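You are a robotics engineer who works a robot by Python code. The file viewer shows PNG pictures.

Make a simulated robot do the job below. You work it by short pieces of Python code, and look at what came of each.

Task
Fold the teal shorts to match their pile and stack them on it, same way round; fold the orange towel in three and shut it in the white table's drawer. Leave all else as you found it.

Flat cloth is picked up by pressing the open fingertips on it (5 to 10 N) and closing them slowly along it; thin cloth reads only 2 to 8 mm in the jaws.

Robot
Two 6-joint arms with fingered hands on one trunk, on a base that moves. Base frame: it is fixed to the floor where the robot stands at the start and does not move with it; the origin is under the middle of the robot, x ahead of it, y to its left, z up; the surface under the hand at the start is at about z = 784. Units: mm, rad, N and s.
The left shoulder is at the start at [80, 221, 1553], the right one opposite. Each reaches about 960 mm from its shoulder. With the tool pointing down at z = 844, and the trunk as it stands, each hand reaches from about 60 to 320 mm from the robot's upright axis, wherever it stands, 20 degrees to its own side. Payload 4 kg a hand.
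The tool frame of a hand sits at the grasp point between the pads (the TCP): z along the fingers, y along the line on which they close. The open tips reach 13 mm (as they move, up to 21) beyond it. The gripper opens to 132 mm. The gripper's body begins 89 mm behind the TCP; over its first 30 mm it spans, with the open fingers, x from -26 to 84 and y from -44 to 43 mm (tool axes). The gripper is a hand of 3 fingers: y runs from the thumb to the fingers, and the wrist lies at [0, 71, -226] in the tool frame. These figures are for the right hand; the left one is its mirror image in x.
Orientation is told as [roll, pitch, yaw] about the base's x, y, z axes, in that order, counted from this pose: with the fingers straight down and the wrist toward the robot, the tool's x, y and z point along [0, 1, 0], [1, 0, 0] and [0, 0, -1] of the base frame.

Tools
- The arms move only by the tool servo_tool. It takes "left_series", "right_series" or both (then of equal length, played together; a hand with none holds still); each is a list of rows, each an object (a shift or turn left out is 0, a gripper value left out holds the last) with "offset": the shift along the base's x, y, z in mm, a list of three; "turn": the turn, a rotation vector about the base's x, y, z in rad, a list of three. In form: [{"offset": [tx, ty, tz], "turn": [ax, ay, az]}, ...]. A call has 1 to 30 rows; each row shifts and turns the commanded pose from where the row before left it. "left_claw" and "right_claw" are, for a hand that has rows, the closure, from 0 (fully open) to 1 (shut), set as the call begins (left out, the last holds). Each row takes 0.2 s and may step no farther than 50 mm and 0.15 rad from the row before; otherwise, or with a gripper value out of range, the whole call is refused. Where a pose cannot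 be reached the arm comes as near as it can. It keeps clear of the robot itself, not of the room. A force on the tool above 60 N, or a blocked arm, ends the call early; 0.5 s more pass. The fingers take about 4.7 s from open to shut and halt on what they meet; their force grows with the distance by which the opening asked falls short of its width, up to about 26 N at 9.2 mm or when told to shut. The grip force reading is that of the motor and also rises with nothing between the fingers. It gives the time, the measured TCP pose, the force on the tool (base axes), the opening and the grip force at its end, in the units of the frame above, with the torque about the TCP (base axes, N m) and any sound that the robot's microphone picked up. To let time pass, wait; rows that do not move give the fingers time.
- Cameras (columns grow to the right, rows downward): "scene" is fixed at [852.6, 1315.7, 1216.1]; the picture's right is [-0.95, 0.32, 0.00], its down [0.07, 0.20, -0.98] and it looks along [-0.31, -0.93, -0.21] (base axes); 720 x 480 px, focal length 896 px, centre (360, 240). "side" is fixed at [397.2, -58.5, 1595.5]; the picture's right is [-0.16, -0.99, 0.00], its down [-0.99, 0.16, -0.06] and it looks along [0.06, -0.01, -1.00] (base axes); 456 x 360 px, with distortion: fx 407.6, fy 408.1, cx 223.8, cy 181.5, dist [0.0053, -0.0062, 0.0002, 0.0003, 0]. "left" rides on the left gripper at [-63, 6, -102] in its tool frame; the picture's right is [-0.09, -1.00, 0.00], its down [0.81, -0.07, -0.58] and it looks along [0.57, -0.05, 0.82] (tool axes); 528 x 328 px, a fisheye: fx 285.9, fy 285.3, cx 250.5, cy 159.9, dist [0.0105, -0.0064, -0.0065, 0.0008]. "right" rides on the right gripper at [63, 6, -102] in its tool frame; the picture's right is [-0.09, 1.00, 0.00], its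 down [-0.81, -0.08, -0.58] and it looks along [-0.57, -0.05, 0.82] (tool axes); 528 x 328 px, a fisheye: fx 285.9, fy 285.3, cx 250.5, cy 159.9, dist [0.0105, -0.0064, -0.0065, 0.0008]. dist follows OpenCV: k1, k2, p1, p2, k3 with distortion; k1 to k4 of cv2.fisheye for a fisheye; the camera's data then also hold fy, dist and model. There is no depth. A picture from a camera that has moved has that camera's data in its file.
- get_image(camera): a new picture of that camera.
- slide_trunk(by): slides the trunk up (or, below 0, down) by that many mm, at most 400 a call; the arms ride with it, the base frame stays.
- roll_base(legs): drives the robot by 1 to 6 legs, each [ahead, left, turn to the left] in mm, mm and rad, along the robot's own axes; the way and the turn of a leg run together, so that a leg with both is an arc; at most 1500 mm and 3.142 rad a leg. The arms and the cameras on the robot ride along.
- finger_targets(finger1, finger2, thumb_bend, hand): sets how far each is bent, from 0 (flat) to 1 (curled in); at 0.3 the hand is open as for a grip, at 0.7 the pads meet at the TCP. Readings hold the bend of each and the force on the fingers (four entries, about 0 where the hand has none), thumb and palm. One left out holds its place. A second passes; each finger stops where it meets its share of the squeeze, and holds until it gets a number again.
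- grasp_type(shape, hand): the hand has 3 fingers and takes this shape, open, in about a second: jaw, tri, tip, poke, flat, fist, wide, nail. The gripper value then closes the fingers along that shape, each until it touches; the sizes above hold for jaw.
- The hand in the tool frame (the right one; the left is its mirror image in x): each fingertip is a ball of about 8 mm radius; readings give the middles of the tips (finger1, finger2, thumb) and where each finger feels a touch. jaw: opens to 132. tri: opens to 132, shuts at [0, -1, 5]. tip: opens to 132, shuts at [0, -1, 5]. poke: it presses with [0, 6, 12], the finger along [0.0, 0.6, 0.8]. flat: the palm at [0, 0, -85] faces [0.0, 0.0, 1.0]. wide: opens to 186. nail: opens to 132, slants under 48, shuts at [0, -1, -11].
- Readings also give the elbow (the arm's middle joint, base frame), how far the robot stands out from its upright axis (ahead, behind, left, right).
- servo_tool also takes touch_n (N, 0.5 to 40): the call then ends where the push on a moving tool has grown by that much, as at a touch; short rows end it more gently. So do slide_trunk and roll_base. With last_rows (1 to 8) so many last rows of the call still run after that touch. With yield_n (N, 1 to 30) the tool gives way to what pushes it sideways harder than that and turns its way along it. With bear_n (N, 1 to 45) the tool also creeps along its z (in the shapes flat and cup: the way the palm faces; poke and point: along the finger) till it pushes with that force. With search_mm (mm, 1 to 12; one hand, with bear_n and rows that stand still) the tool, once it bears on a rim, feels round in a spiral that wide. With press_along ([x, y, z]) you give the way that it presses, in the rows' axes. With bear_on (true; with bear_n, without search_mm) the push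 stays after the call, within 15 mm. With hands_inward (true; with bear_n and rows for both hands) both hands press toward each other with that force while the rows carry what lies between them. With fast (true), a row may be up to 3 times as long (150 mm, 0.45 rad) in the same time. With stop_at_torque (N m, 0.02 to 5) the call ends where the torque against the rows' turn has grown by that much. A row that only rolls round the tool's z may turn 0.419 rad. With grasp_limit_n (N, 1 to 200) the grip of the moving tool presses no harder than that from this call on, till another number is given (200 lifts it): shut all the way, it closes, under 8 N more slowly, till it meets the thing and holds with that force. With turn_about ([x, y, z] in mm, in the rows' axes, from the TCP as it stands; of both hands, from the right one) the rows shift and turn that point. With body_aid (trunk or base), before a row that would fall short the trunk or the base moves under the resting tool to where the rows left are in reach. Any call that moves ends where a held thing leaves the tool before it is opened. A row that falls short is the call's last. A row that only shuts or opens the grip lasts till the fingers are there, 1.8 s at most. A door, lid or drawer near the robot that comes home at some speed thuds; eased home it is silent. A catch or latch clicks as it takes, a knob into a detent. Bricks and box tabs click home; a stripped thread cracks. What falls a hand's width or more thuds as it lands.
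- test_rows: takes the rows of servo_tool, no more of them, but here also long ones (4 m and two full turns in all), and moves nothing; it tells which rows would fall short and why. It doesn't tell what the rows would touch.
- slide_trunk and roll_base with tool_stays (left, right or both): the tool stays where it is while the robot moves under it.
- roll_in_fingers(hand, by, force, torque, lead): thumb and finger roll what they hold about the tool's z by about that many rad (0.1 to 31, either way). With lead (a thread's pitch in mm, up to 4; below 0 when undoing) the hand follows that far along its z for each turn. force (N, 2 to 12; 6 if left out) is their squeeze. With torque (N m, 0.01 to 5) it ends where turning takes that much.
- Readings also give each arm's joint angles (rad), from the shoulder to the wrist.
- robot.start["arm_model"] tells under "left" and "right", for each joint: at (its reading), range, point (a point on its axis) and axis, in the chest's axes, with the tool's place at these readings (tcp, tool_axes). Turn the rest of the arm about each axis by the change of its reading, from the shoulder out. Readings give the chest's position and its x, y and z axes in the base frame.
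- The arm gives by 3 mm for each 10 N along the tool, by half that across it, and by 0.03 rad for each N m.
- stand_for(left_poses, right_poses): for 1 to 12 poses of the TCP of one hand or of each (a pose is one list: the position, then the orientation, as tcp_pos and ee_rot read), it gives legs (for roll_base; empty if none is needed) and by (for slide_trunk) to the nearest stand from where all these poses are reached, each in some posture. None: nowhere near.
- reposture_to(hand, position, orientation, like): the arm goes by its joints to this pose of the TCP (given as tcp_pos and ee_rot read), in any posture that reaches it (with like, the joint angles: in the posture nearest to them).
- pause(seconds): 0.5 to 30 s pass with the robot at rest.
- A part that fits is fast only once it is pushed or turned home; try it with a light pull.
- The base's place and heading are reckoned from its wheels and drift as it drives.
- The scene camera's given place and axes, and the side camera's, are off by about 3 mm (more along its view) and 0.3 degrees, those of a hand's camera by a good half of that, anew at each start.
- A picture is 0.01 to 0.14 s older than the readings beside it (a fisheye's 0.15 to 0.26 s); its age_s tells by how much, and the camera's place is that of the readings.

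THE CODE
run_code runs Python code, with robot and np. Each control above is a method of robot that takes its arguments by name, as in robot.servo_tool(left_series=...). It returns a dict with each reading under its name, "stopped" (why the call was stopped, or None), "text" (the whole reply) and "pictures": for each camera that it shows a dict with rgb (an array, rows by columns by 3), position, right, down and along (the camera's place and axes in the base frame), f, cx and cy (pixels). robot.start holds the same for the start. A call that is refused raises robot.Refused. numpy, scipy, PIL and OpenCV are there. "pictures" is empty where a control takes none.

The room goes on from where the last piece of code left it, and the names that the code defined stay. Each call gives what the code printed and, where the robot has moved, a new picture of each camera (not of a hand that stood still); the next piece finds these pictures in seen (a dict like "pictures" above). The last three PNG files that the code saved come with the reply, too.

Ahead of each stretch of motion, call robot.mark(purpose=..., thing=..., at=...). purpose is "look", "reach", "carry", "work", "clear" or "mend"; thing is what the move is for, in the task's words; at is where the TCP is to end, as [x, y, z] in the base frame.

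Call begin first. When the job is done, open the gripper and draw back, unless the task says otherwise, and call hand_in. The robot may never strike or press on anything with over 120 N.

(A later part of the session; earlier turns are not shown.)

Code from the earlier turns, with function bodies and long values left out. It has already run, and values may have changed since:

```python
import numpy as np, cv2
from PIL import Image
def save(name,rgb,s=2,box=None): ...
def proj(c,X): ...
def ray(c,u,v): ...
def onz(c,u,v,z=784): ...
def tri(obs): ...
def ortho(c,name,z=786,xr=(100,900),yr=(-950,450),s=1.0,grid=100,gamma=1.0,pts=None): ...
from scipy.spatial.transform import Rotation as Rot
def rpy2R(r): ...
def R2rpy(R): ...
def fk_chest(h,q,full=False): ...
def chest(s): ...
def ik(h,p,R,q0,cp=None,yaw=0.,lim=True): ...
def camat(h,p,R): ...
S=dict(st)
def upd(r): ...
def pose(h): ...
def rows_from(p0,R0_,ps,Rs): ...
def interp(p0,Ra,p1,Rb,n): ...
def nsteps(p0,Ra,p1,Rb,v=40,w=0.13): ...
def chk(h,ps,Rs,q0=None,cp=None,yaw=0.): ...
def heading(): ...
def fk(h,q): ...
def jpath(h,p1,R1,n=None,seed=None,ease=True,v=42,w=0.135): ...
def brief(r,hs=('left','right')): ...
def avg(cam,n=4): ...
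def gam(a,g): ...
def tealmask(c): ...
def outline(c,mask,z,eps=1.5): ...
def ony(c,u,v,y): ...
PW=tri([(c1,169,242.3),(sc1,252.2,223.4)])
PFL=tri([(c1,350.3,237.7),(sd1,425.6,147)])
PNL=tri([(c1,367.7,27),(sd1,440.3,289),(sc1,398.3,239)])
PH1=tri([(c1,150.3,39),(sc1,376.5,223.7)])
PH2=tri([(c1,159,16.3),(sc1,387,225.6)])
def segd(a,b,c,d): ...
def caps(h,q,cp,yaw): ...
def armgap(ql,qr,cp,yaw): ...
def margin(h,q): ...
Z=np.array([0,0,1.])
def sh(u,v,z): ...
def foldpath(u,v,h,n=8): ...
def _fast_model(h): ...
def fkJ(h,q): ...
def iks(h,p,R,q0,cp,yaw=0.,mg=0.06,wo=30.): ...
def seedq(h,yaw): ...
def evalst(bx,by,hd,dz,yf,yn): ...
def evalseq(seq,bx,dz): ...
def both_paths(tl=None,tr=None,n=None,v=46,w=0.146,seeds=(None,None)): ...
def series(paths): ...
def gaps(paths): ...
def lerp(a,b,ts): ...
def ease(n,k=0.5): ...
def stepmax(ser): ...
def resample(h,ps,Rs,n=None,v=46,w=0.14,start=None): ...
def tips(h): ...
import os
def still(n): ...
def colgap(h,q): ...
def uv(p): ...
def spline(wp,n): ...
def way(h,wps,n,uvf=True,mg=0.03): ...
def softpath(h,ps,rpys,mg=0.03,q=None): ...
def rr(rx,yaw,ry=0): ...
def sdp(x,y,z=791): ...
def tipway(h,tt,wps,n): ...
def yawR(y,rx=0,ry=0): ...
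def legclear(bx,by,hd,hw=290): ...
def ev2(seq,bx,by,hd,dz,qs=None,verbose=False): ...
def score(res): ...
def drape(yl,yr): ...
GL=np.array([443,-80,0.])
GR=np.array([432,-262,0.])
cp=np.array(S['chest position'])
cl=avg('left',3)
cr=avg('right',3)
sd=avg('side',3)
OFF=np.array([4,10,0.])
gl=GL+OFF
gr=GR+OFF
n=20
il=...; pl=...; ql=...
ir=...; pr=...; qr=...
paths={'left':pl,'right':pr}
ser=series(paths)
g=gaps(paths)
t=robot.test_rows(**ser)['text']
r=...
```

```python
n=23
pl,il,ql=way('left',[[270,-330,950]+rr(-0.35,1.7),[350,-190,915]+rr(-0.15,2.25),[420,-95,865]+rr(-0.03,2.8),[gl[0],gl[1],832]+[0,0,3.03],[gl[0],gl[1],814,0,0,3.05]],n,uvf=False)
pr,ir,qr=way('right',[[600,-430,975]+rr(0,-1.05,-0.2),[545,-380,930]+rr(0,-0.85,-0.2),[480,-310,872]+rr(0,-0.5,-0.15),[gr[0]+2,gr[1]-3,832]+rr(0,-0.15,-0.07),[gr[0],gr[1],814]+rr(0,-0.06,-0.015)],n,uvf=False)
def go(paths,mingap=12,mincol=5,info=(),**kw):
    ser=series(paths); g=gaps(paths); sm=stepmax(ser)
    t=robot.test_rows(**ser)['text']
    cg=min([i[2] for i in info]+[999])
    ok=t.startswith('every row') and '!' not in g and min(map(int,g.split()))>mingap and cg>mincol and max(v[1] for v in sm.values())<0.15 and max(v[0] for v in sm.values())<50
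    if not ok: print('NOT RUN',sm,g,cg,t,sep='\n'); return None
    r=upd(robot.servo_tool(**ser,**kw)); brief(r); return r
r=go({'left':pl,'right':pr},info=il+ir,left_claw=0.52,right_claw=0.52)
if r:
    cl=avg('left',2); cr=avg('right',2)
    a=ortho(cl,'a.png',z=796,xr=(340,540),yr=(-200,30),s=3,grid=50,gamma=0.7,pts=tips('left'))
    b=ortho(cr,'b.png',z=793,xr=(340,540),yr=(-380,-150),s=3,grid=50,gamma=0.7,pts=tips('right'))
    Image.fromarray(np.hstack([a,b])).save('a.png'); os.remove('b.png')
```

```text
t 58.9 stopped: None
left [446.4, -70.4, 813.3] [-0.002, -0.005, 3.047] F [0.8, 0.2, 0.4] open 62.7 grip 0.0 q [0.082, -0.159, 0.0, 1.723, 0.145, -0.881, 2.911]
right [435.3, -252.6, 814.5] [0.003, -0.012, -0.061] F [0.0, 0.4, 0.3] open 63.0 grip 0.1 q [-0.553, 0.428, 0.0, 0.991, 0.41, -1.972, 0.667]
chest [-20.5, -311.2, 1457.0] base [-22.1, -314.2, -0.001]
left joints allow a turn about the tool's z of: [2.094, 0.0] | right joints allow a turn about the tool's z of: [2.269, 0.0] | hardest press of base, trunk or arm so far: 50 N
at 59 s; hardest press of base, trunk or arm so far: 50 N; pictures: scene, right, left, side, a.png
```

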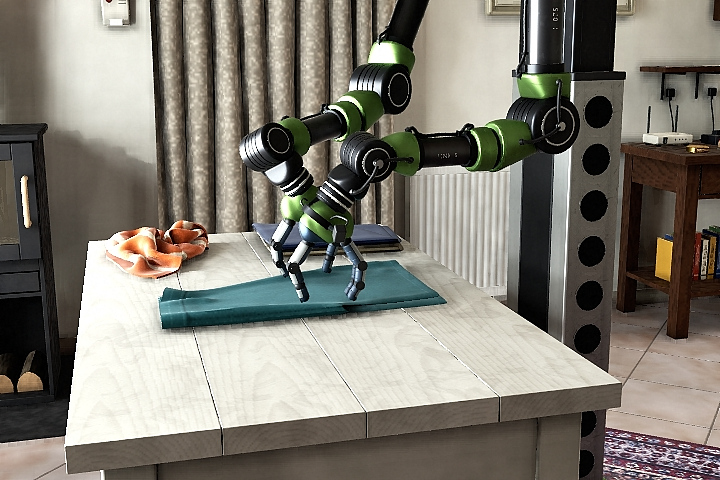

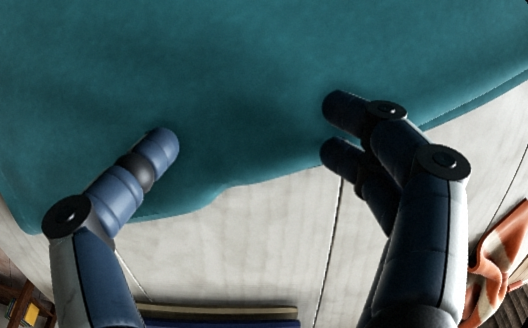

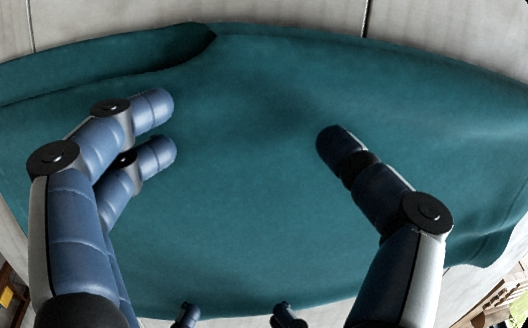

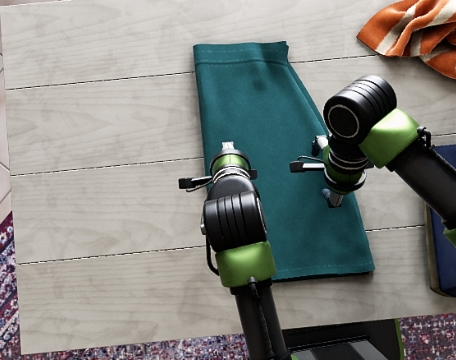

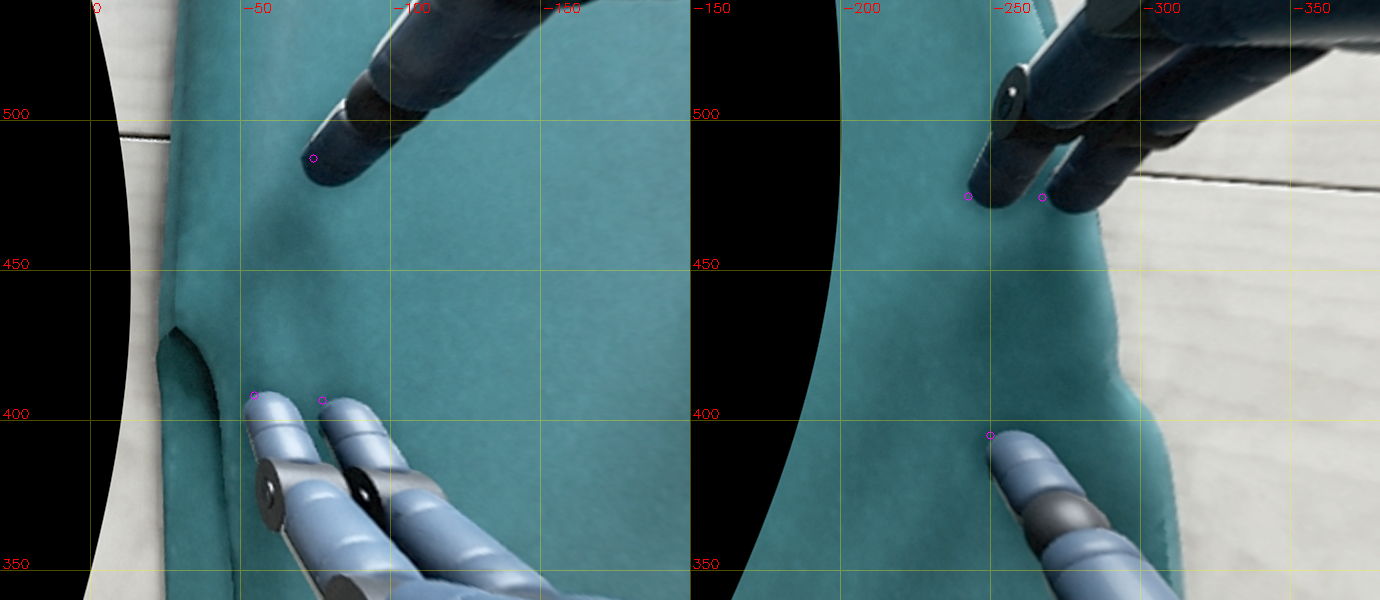

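```python
robot.mark(purpose='work',thing='teal shorts: pinch up the cross fold',at=[446,-70,803])
r=upd(robot.servo_tool(left_series=[{'offset':[0,0,-4]}]+still(7),right_series=[{'offset':[0,0,-5]}]+still(7),bear_n=8)); brief(r)
if min(r['left_force'][2],r['right_force'][2])>5:
    r=upd(robot.servo_tool(left_series=still(14),right_series=still(14),bear_n=8,left_claw=1,right_claw=1)); brief(r)
```

```text
t 61.1 stopped: None
left [447.0, -70.0, 801.9] [-0.002, -0.004, 3.047] F [-0.6, 1.1, 7.9] open 62.7 grip 0.0 q [0.084, -0.152, 0.0, 1.679, 0.148, -0.845, 2.904]
right [435.6, -251.9, 801.4] [0.005, -0.016, -0.061] F [-0.3, -0.5, 8.7] open 63.3 grip 0.1 q [-0.553, 0.447, 0.0, 0.92, 0.401, -1.922, 0.644]
chest [-22.3, -311.6, 1457.1] base [-22.1, -314.2, -0.001]
left joints allow a turn about the tool's z of: [2.094, 0.0] | right joints allow a turn about the tool's z of: [2.269, -3.665] | hardest press of base, trunk or arm so far: 50 N
t 67.4 stopped: None
left [446.8, -70.7, 800.7] [0.0, -0.002, 3.047] F [-0.3, -1.5, 8.1] open 10.5 grip 26.0 q [0.084, -0.152, 0.0, 1.676, 0.154, -0.841, 2.901]
right [436.0, -251.5, 801.2] [0.007, -0.017, -0.061] F [0.6, 1.6, 7.5] open 8.4 grip 25.8 q [-0.553, 0.447, 0.0, 0.918, 0.401, -1.918, 0.644]
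chest [-22.2, -311.7, 1457.1] base [-22.1, -314.2, -0.001]
left joints allow a turn about the tool's z of: [2.094, 0.0] | right joints allow a turn about the tool's z of: [2.269, -3.665] | hardest press of base, trunk or arm so far: 50 N
at 67 s; hardest press of base, trunk or arm so far: 50 N; pictures: scene, right, left, side
```

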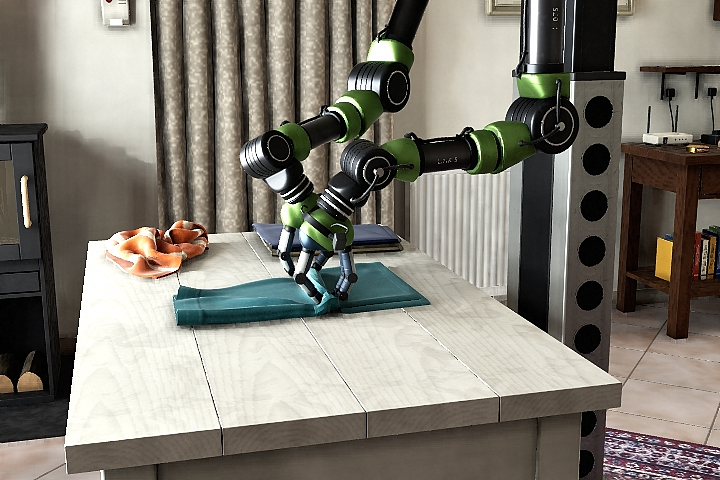

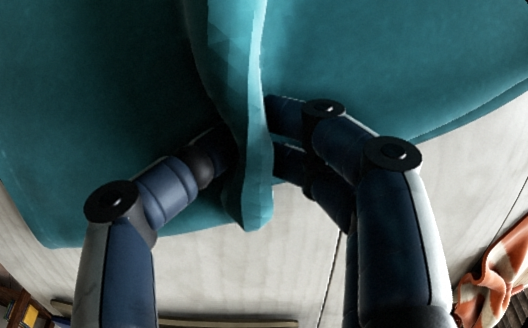

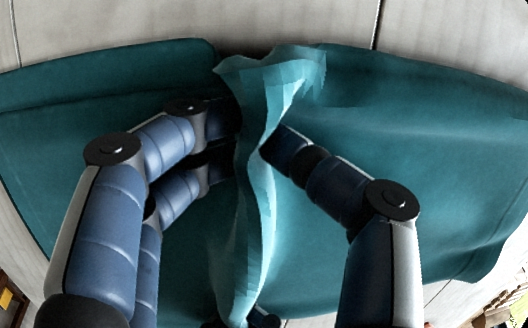

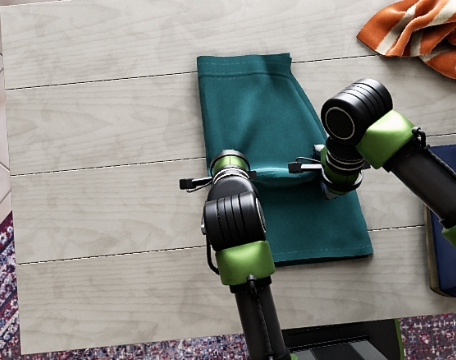

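```python
robot.mark(purpose='carry',thing='teal shorts, onto their pile',at=[402,-476,842])
r=upd(robot.slide_trunk(by=128)); brief(r); print(S['trunk travel left (down, up)'])
sc=avg('scene',2); save('a.png',gam(sc['rgb'],0.7),4,(160,150,460,345))
```

```text
t 69.6 stopped: None
left [447.4, -70.6, 924.8] [0.0, -0.005, 3.047] F [0.7, -1.5, -1.1] open 9.9 grip 25.4 q [0.08, -0.152, 0.0, 1.667, 0.15, -0.834, 2.904]
right [436.3, -252.0, 924.4] [0.005, -0.014, -0.061] F [0.0, 2.3, -0.7] open 8.1 grip 26.0 q [-0.553, 0.45, 0.0, 0.901, 0.4, -1.908, 0.639]
chest [-19.8, -310.9, 1585.2] base [-22.1, -314.2, -0.001]
hardest press of base, trunk or arm so far: 50 N
[-834.0, 6.0]
at 70 s; hardest press of base, trunk or arm so far: 50 N; pictures: scene, right, left, side, a.png
```

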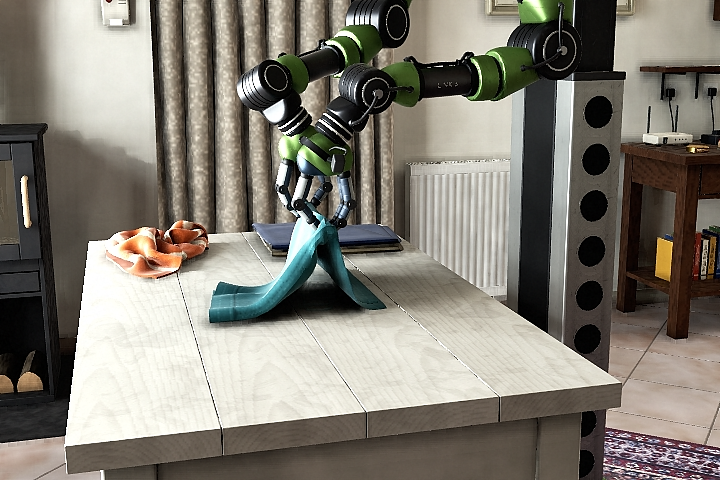

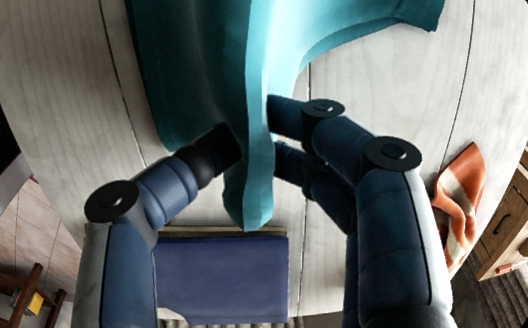

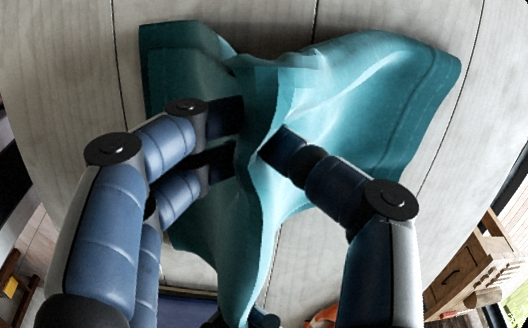

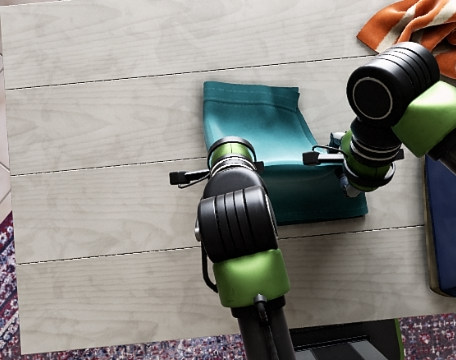

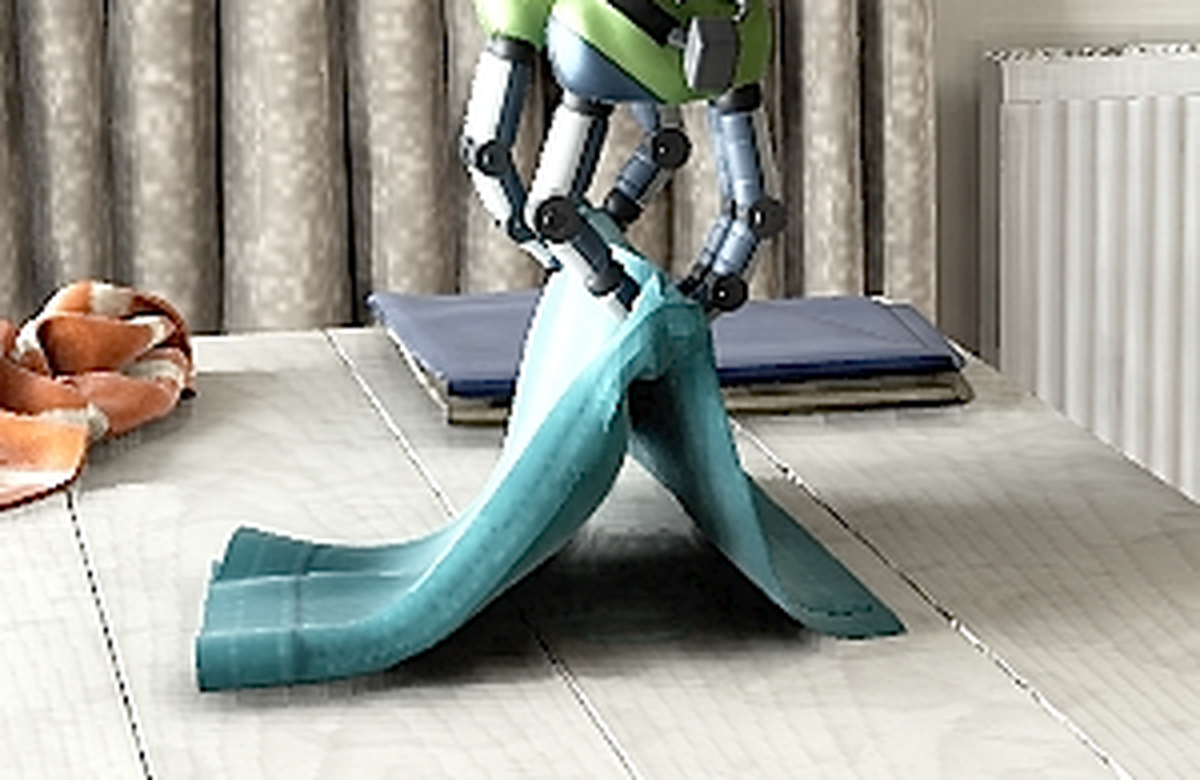

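```python
HS=90.5
def pair(c,psi,roll=0):
    # psi: turn from the pinch; roll about the crest line
    a=np.array([-np.sin(-0.061+psi),np.cos(-0.061+psi),0]); Rr=Rot.from_rotvec(a*roll).as_matrix()
    c=np.array(c,float)
    return c+a*HS,Rr@rpy2R([0,0,3.047+psi]),c-a*HS,Rr@rpy2R([0,0,-0.061+psi])
def pairway(W,qs=None):
    pp=[pair(w[:3],w[3],w[4]) for w in W]
    pl,il,ql=softpath('left',[p[0] for p in pp],[p[1] for p in pp]); pr,ir,qr=softpath('right',[p[2] for p in pp],[p[3] for p in pp])
    return {'left':pl,'right':pr},il,ir,ql,qr
c0=(np.array(S['left_tcp_pos'])+S['right_tcp_pos'])/2
W=spline([list(c0)+[0,0],[441,-163,975,-0.08,0],[440,-175,1030,-0.28,0],[438,-205,1072,-0.6,0],[436,-255,1090,-0.93,0],[436,-310,1092,-1.17,0]],18)
paths,il,ir,ql,qr=pairway(W); print(il,ir,ql,qr,gaps(paths),stepmax(series(paths)),sep='\n')
B=np.array(S['robot x, y, heading'])
for tgt in ([-96,-335,-0.4],[-96,-320,-0.4],[-110,-330,-0.45]):
    print(tgt,[round(legclear(*(B+(np.array(tgt)-B)*t-[4,10,0]),hw=260)) for t in np.linspace(0,1,6)])
    seq=[pair(np.array(c)+OFF,-1.574,ro) for c,ro in [([300,-560,1092],0),([291,-736,1065],0),([295,-662,988],-0.25),([300,-584,935],-0.5),([304,-524,885],-0.7),([307,-478,842],-0.8)]]
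    print(ev2(seq,*tgt,28,[ql,qr])[0])
```

```text
[(0, 0, 59), (0, 0, 60), (0, 0, 62), (0, 0, 65), (0, 0, 69), (0, 0, 76), (0, 0, 84), (0, 0, 93), (0, 0, 103), (0, 0, 114), (0, 0, 123), (0, 0, 133), (0, 0, 141), (0, 0, 149), (0, 0, 156), (0, 0, 162), (0, 0, 168), (0, 0, 173)]
[(0, 0, 204), (0, 3, 187), (0, 6, 169), (1, 9, 156), (1, 11, 144), (1, 12, 135), (1, 12, 127), (1, 12, 122), (1, 11, 116), (0, 9, 112), (0, 7, 109), (0, 5, 106), (0, 3, 103), (0, 0, 100), (0, 0, 94), (0, 0, 88), (0, 0, 83), (0, 0, 78)]
[-0.27  0.25  0.    1.7   0.57 -1.53  2.24]
[-0.37 -0.06  0.    2.07  0.74 -1.88  1.89]
41 43 45 48 50 52 54 55 54 53 50 48 44 41 41 41 41 41
{'left_series': (22, np.float64(0.096)), 'right_series': (17, np.float64(0.084))}
[-96, -335, -0.4] [49, 27, 4, -9, 21, 49]
[(0, 1, 42, 66, 0), (0, 15, 61, 76, 1), (0, 0, 41, 59, 0), (0, 0, 41, 81, 0), (0, 0, 41, 91, 0), (3, 0, 24, 93, 0)]
[-96, -320, -0.4] [49, 30, 10, -7, 25, 55]
[(0, 2, 45, 63, 0), (0, 17, 62, 83, 1), (0, 0, 41, 62, 0), (0, 0, 41, 78, 0), (0, 0, 41, 90, 0), (4, 0, 27, 93, 0)]
[-110, -330, -0.45] [49, 25, 0, 7, 41, 72]
[(0, 1, 43, 80, 0), (0, 14, 60, 99, 1), (0, 0, 41, 77, 0), (0, 0, 41, 82, 0), (0, 0, 41, 91, 0), (4, 0, 22, 101, 0)]
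at 70 s; hardest press of base, trunk or arm so far: 50 N; pictures: none, as the robot has not moved
```

```python
r=go(paths,info=il+ir)
def legs_to(way_):
    b=np.array(S['robot x, y, heading'],float); out=[]
    for t in way_:
        t=np.array(t,float); dth=t[2]-b[2]; d=t[:2]-b[:2]
        Rm=lambda a:np.array([[np.cos(a),-np.sin(a)],[np.sin(a),np.cos(a)]])
        k=1 if abs(dth)<1e-6 else (dth/2)/np.sin(dth/2)
        v=Rm(-(b[2]+dth/2))@d*k; out.append([float(v[0]),float(v[1]),float(dth)]); b=t
    return out
WB=[[-100,-306,-0.06],[-112,-318,-0.42]]
b=B
for tgt in WB:
    print([round(legclear(*(b+(np.array(tgt)-b)*t-[4,10,0]),hw=260)) for t in np.linspace(0,1,8)]); b=np.array(tgt)
print(legs_to(WB))
sc=avg('scene',2); save('a.png',gam(sc['rgb'],0.7),3,(140,20,520,345))
```

```text
t 74.5 stopped: None
left [520.7, -279.4, 1092.4] [0.002, 0.002, 1.885] F [-0.9, -0.8, -1.1] open 9.9 grip 25.8 q [-0.267, 0.234, 0.0, 1.712, 0.569, -1.522, 2.248]
right [350.7, -341.1, 1092.7] [-0.005, 0.0, -1.23] F [1.1, -0.5, -1.1] open 7.5 grip 25.6 q [-0.379, -0.063, 0.0, 2.072, 0.74, -1.88, 1.892]
chest [-20.1, -312.5, 1585.2] base [-22.1, -314.2, -0.001]
left joints allow a turn about the tool's z of: [0.873, -0.698] | right joints allow a turn about the tool's z of: [1.222, -0.175] | hardest press of base, trunk or arm so far: 50 N
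[49, 48, 48, 47, 46, 45, 43, 41]
[41, 25, 11, 26, 39, 52, 63, 74]
[[-78.12516170774157, 5.821448940689284, -0.059], [-8.851344067209817, -14.587130208657996, -0.36]]
at 76 s; hardest press of base, trunk or arm so far: 50 N; pictures: scene, right, left, side, a.png
```

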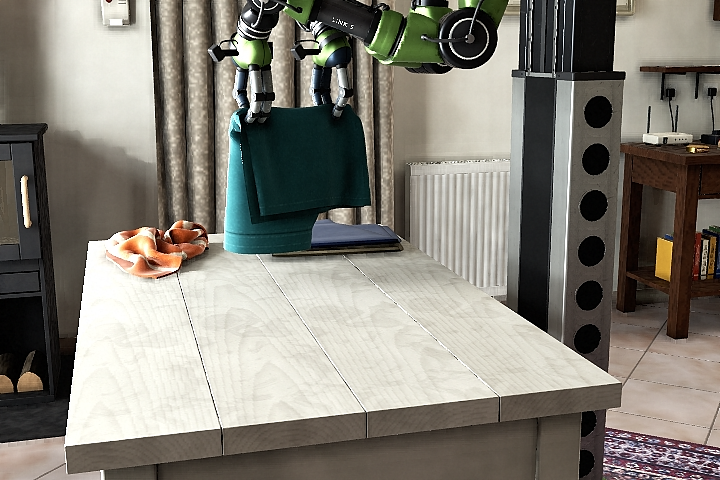

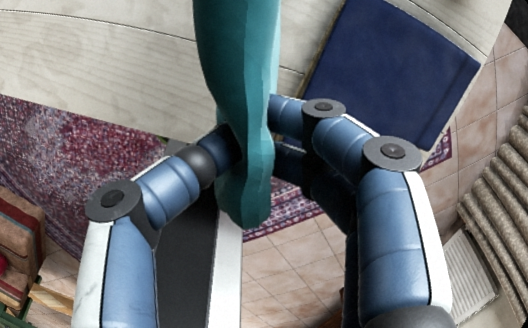

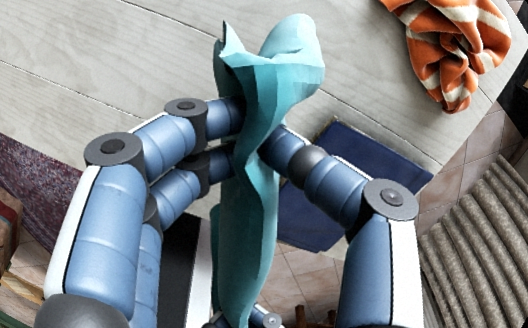

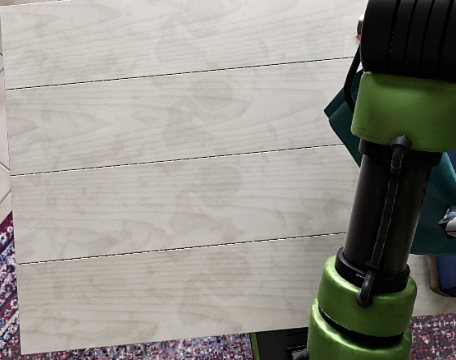

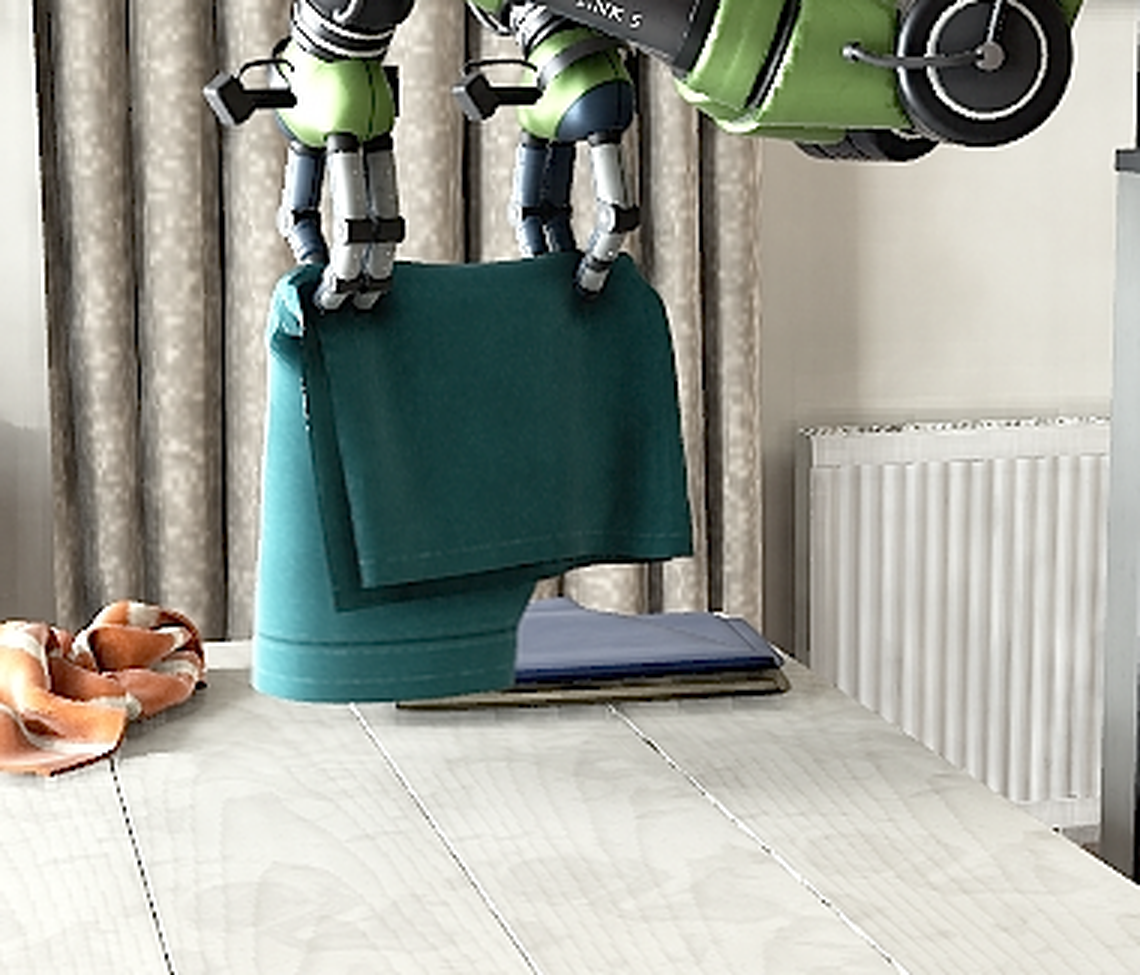

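```python
def onplane(c,u,v,p,nrm):
    D=ray(c,u,v); return c['position']+D*((p-c['position'])@nrm)/(D@nrm)
pL=np.array(S['left_tcp_pos'])-OFF; pR=np.array(S['right_tcp_pos'])-OFF; a=(pL-pR)/np.linalg.norm(pL-pR); nr=np.cross(a,Z)
for nm,(u,v) in dict(waist_c=(255,690),waist_m=(380,703),waist_o=(515,687),hem_in_top=(362,588),hem_in_bot=(335,611),hem_out=(692,556),crest=(470,263),tipL=(350,300),tipR=(587,287)).items():
    X=onplane(sc,140+u/3-0.33,20+v/3-0.33,pL,nr); print(nm,X.round(),'along',round((X-pL)@a),'below',round(pL[2]-X[2]))
zb=onplane(sc,140+380/3,20+703/3,pL,nr)[2]
if zb>822:
    r=upd(robot.roll_base(legs=legs_to(WB))); brief(r)
```

```text
waist_c [ 580. -267.  852.] along 67 below 241
waist_m [ 496. -297.  830.] along -22 below 262
waist_o [ 398. -332.  826.] along -125 below 266
hem_in_top [ 507. -293.  905.] along -11 below 187
hem_in_bot [ 525. -286.  893.] along 9 below 199
hem_out [ 259. -383.  896.] along -274 below 196
crest [ 427. -322. 1101.] along -95 below -9
tipL [ 510. -292. 1083.] along -7 below 10
tipR [ 341. -353. 1082.] along -187 below 10
t 80.3 stopped: None
left [397.2, -508.5, 1093.1] [0.0, 0.002, 1.463] F [-1.2, -0.1, -0.5] open 9.9 grip 26.2 q [-0.267, 0.234, 0.0, 1.712, 0.569, -1.522, 2.248]
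right [216.8, -494.9, 1092.9] [-0.005, 0.0, -1.653] F [1.9, -0.7, -0.7] open 7.2 grip 25.9 q [-0.379, -0.065, 0.0, 2.072, 0.74, -1.88, 1.894]
chest [-109.9, -317.2, 1585.2] base [-113.6, -317.0, -0.416]
hardest press of base, trunk or arm so far: 50 N
at 81 s; hardest press of base, trunk or arm so far: 50 N; pictures: scene, right, left, side
```

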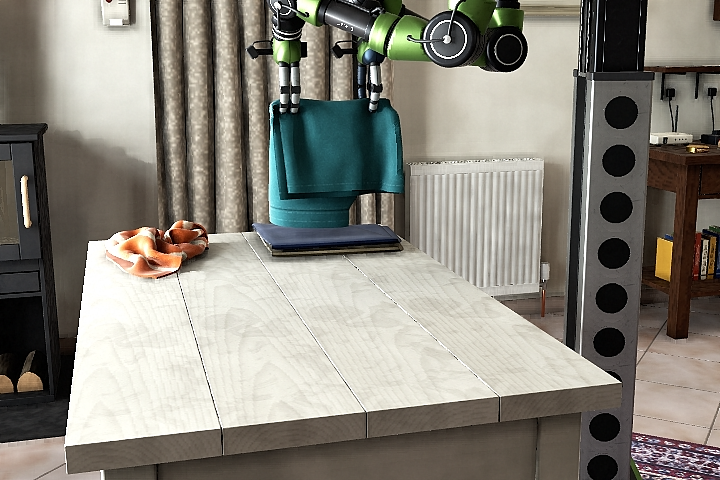

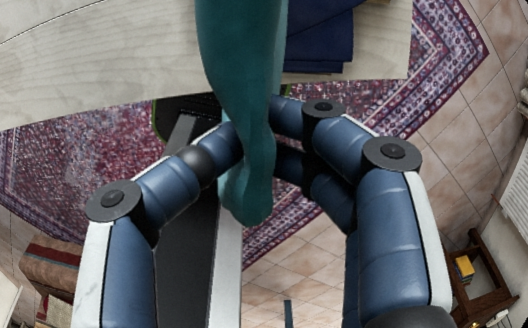

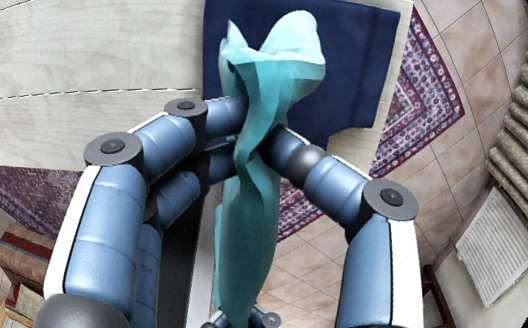

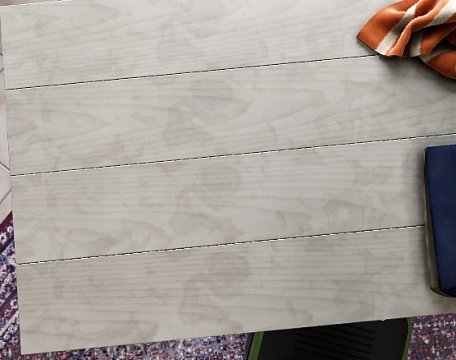

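```python
cl=avg('left',3); cr=avg('right',3)
ortho(cl,'a.png',z=807,xr=(80,520),yr=(-800,-380),s=2.2,grid=50,gamma=0.6,pts=[PFL,PW,PNL,[244.5,-713.5]])
ortho(cr,'b.png',z=800,xr=(80,330),yr=(-800,-380),s=2.2,grid=50,gamma=0.6,pts=[PNL,PH1,PH2])
sd=avg('side',2); save('c.png',gam(sd['rgb'],0.55),5,(220,280,456,360))
```

```text
at 86 s; hardest press of base, trunk or arm so far: 50 N; pictures: a.png, b.png, c.png
```

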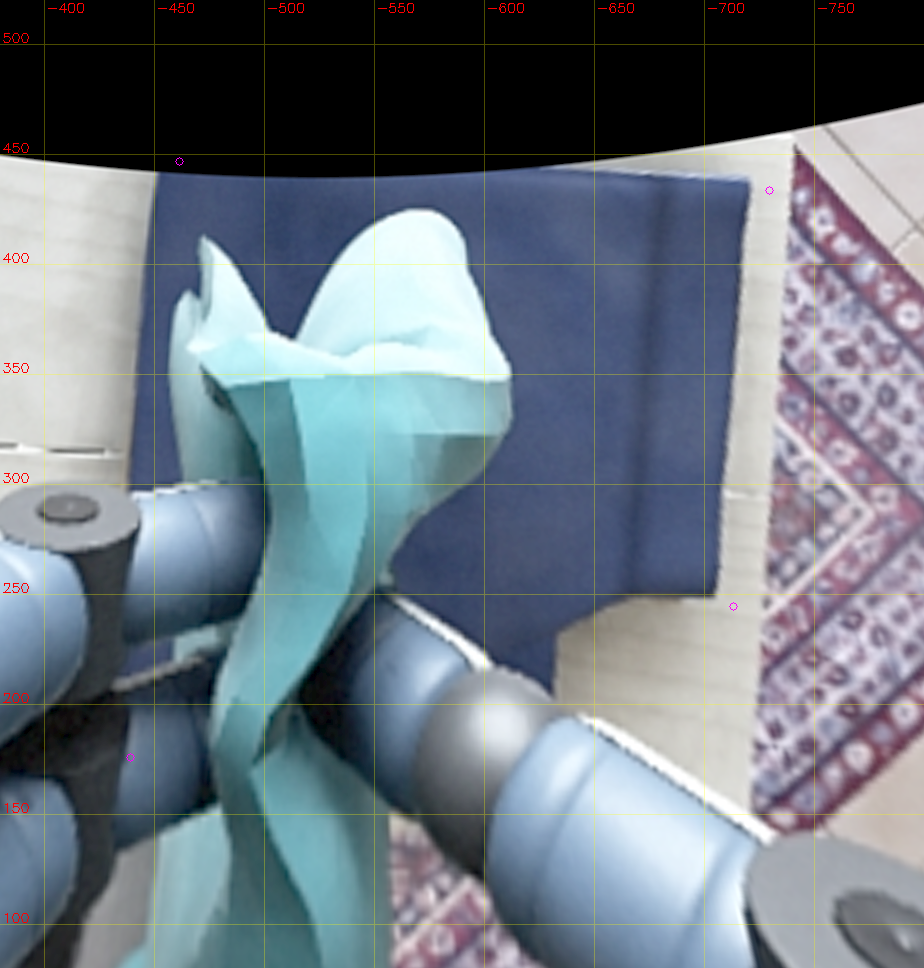

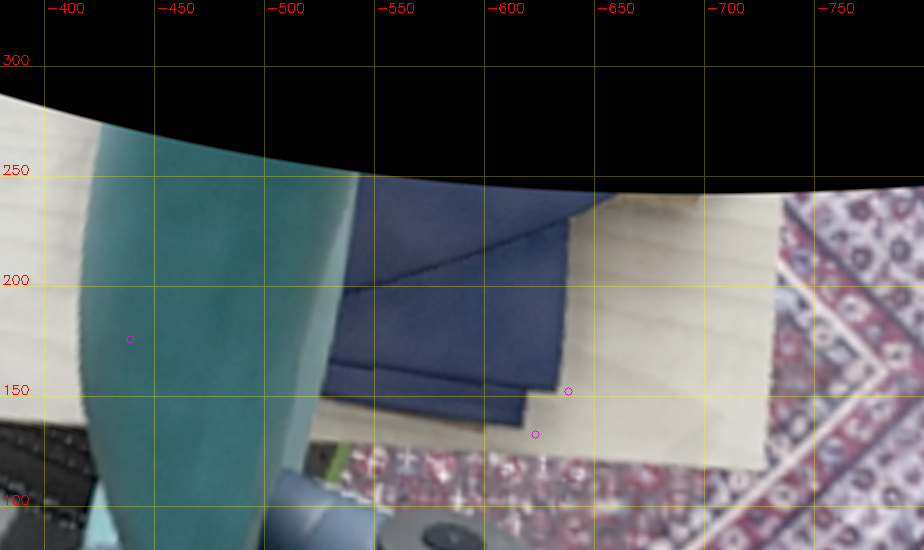

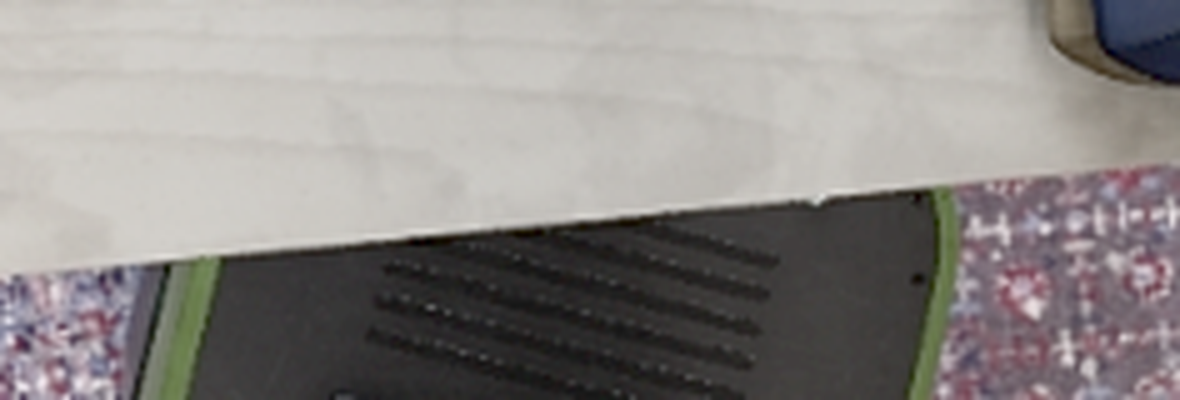

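```python
OFF=np.array([4,7,0.])
c0=(np.array(S['left_tcp_pos'])+S['right_tcp_pos'])/2
def wp(x,y,z,ro): return [x+OFF[0],y+OFF[1],z,-1.574,ro]
W1=spline([list(c0)+[-1.585,0],wp(302,-560,1093,0),wp(299,-650,1093,0),wp(296,-715,1090,0),wp(295,-736,1083,0),wp(295,-738,1078,0)],14)
paths,il,ir,ql,qr=pairway(W1); print(ir)
r=go(paths,info=il+ir)
if r:
    cl=avg('left',2); sc=avg('scene',2); save('a.png',gam(sc['rgb'],0.7),4,(210,60,450,280))
```

```text
[(0, 0, 79), (0, 0, 81), (0, 1, 82), (0, 5, 80), (0, 8, 81), (1, 11, 86), (1, 14, 92), (1, 15, 99), (1, 16, 104), (1, 16, 108), (1, 16, 111), (1, 16, 112), (1, 16, 112), (1, 16, 113)]
t 89.9 stopped: None
left [389.8, -737.6, 1077.8] [0.002, 0.0, 1.473] F [-0.3, -0.2, -1.0] open 9.9 grip 25.9 q [-0.564, 0.726, 0.0, 0.883, 0.478, -1.082, 2.346]
right [209.2, -725.8, 1077.1] [0.197, -0.094, -1.815] F [0.0, -0.4, -0.9] open 7.2 grip 25.8 q [0.22, -0.047, 0.0, 2.014, 0.682, -1.965, 1.363]
chest [-108.7, -320.1, 1585.2] base [-113.6, -317.1, -0.416]
left joints allow a turn about the tool's z of: [0.698, -0.524] | right joints allow a turn about the tool's z of: [1.571, 0.0] | hardest press of base, trunk or arm so far: 50 N
at 91 s; hardest press of base, trunk or arm so far: 50 N; pictures: scene, right, left, side, a.png
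```

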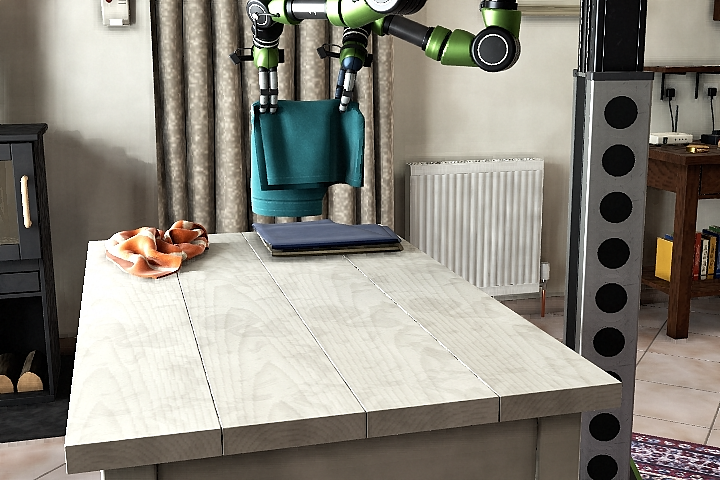

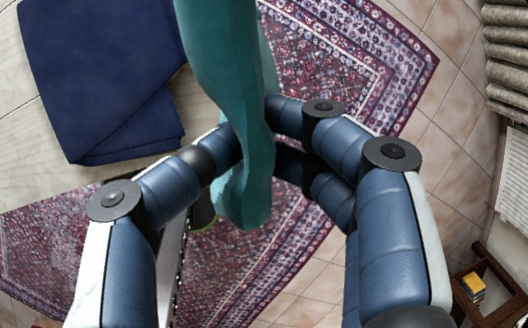

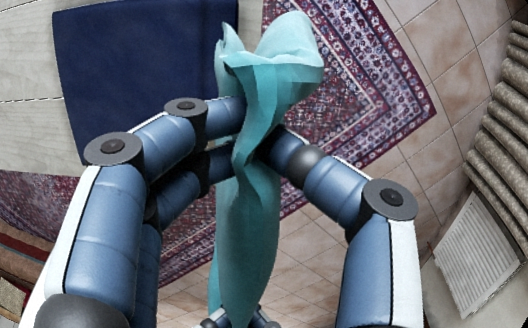

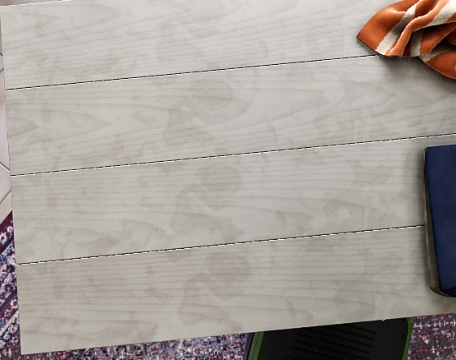

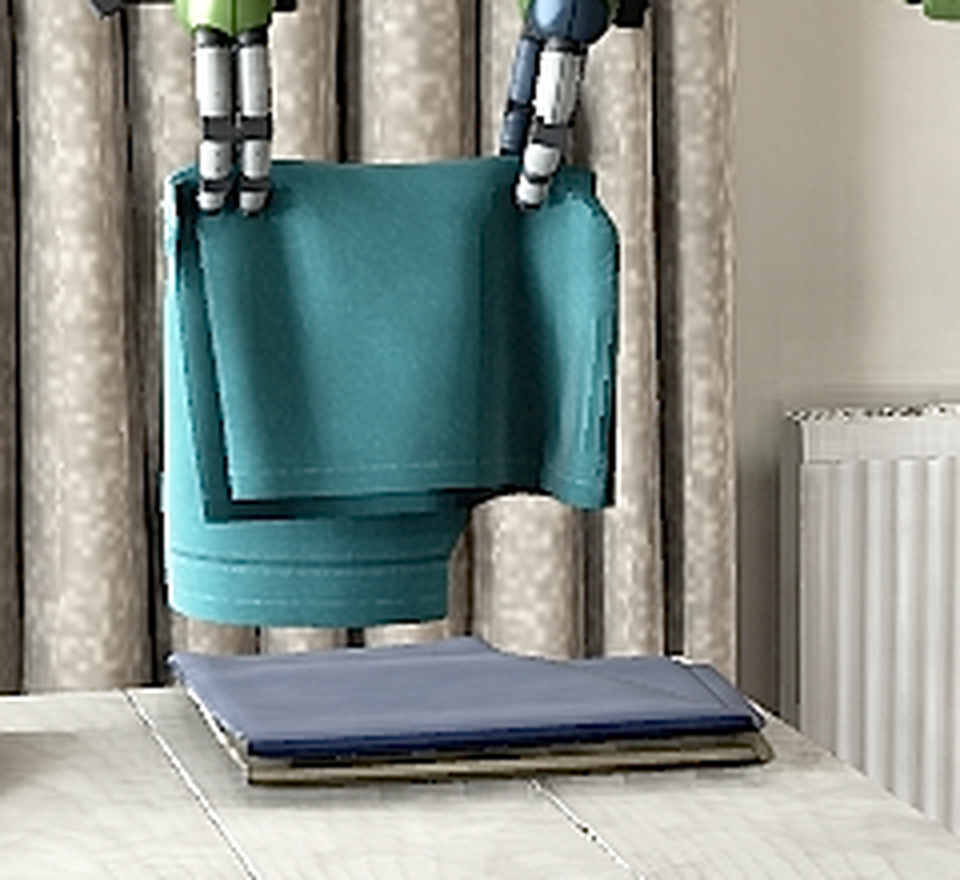

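```python
c0=(np.array(S['left_tcp_pos'])+S['right_tcp_pos'])/2
W2=spline([list(c0)+[-1.574,0],wp(296.5,-708,1056,-0.16),wp(298,-676,1022,-0.3),wp(300,-640,988,-0.42),wp(302,-598,956,-0.54),wp(304,-556,922,-0.66),wp(306,-518,888,-0.76),wp(307.5,-490,860,-0.82),wp(308,-478,846,-0.85)],26)
paths,il,ir,ql,qr=pairway(W2); print(il,ir,gaps(paths))
r=go(paths,info=il+ir)
if r:
    cl=avg('left',2); cr=avg('right',2); sc=avg('scene',2); save('a.png',gam(sc['rgb'],0.7),5,(220,130,460,280)); save('b.png',gam(cl['rgb'],0.7),2.5); save('c.png',gam(cr['rgb'],0.7),2.5)
```

```text
[(0, 0, 262), (0, 0, 251), (0, 0, 241), (0, 0, 232), (0, 0, 223), (0, 0, 215), (0, 0, 207), (0, 0, 200), (0, 0, 193), (0, 0, 188), (0, 0, 182), (0, 0, 178), (0, 0, 175), (0, 0, 174), (0, 0, 175), (0, 0, 179), (0, 0, 185), (0, 0, 194), (0, 0, 207), (0, 0, 223), (0, 0, 251), (0, 2, 263), (0, 4, 260), (0, 5, 258), (1, 7, 257), (1, 7, 255)] [(1, 13, 105), (0, 10, 101), (0, 7, 98), (0, 4, 96), (0, 1, 96), (0, 0, 89), (0, 0, 81), (0, 0, 75), (0, 0, 72), (0, 0, 71), (0, 0, 72), (0, 0, 75), (0, 0, 78), (0, 0, 81), (0, 0, 84), (0, 0, 87), (0, 0, 88), (0, 0, 90), (0, 0, 91), (0, 0, 91), (0, 0, 93), (0, 0, 94), (0, 0, 96), (0, 0, 98), (0, 0, 100), (0, 0, 102)] 58 54 50 46 42 41 41 41 41 41 41 41 41 41 41 41 41 41 41 36 33 29 24 19 16 13
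t 96.7 stopped: None
left [401.4, -474.2, 847.5] [-0.08, 0.738, 1.496] F [0.5, -3.5, 2.0] open 9.6 grip 25.8 q [0.082, 0.354, 0.0, 0.379, 1.726, -1.257, 0.668]
right [221.4, -462.9, 846.9] [-0.009, -0.852, -1.625] F [1.8, -2.9, 2.2] open 6.9 grip 25.8 q [-0.955, 0.225, 0.0, 0.909, -0.134, -1.227, 2.217]
chest [-108.6, -316.8, 1585.2] base [-113.6, -317.1, -0.416]
left joints allow a turn about the tool's z of: [0.0, -1.222] | right joints allow a turn about the tool's z of: [0.524, -0.698] | hardest press of base, trunk or arm so far: 50 N
at 97 s; hardest press of base, trunk or arm so far: 50 N; pictures: scene, right, left, side, a.png, b.png, c.png
```

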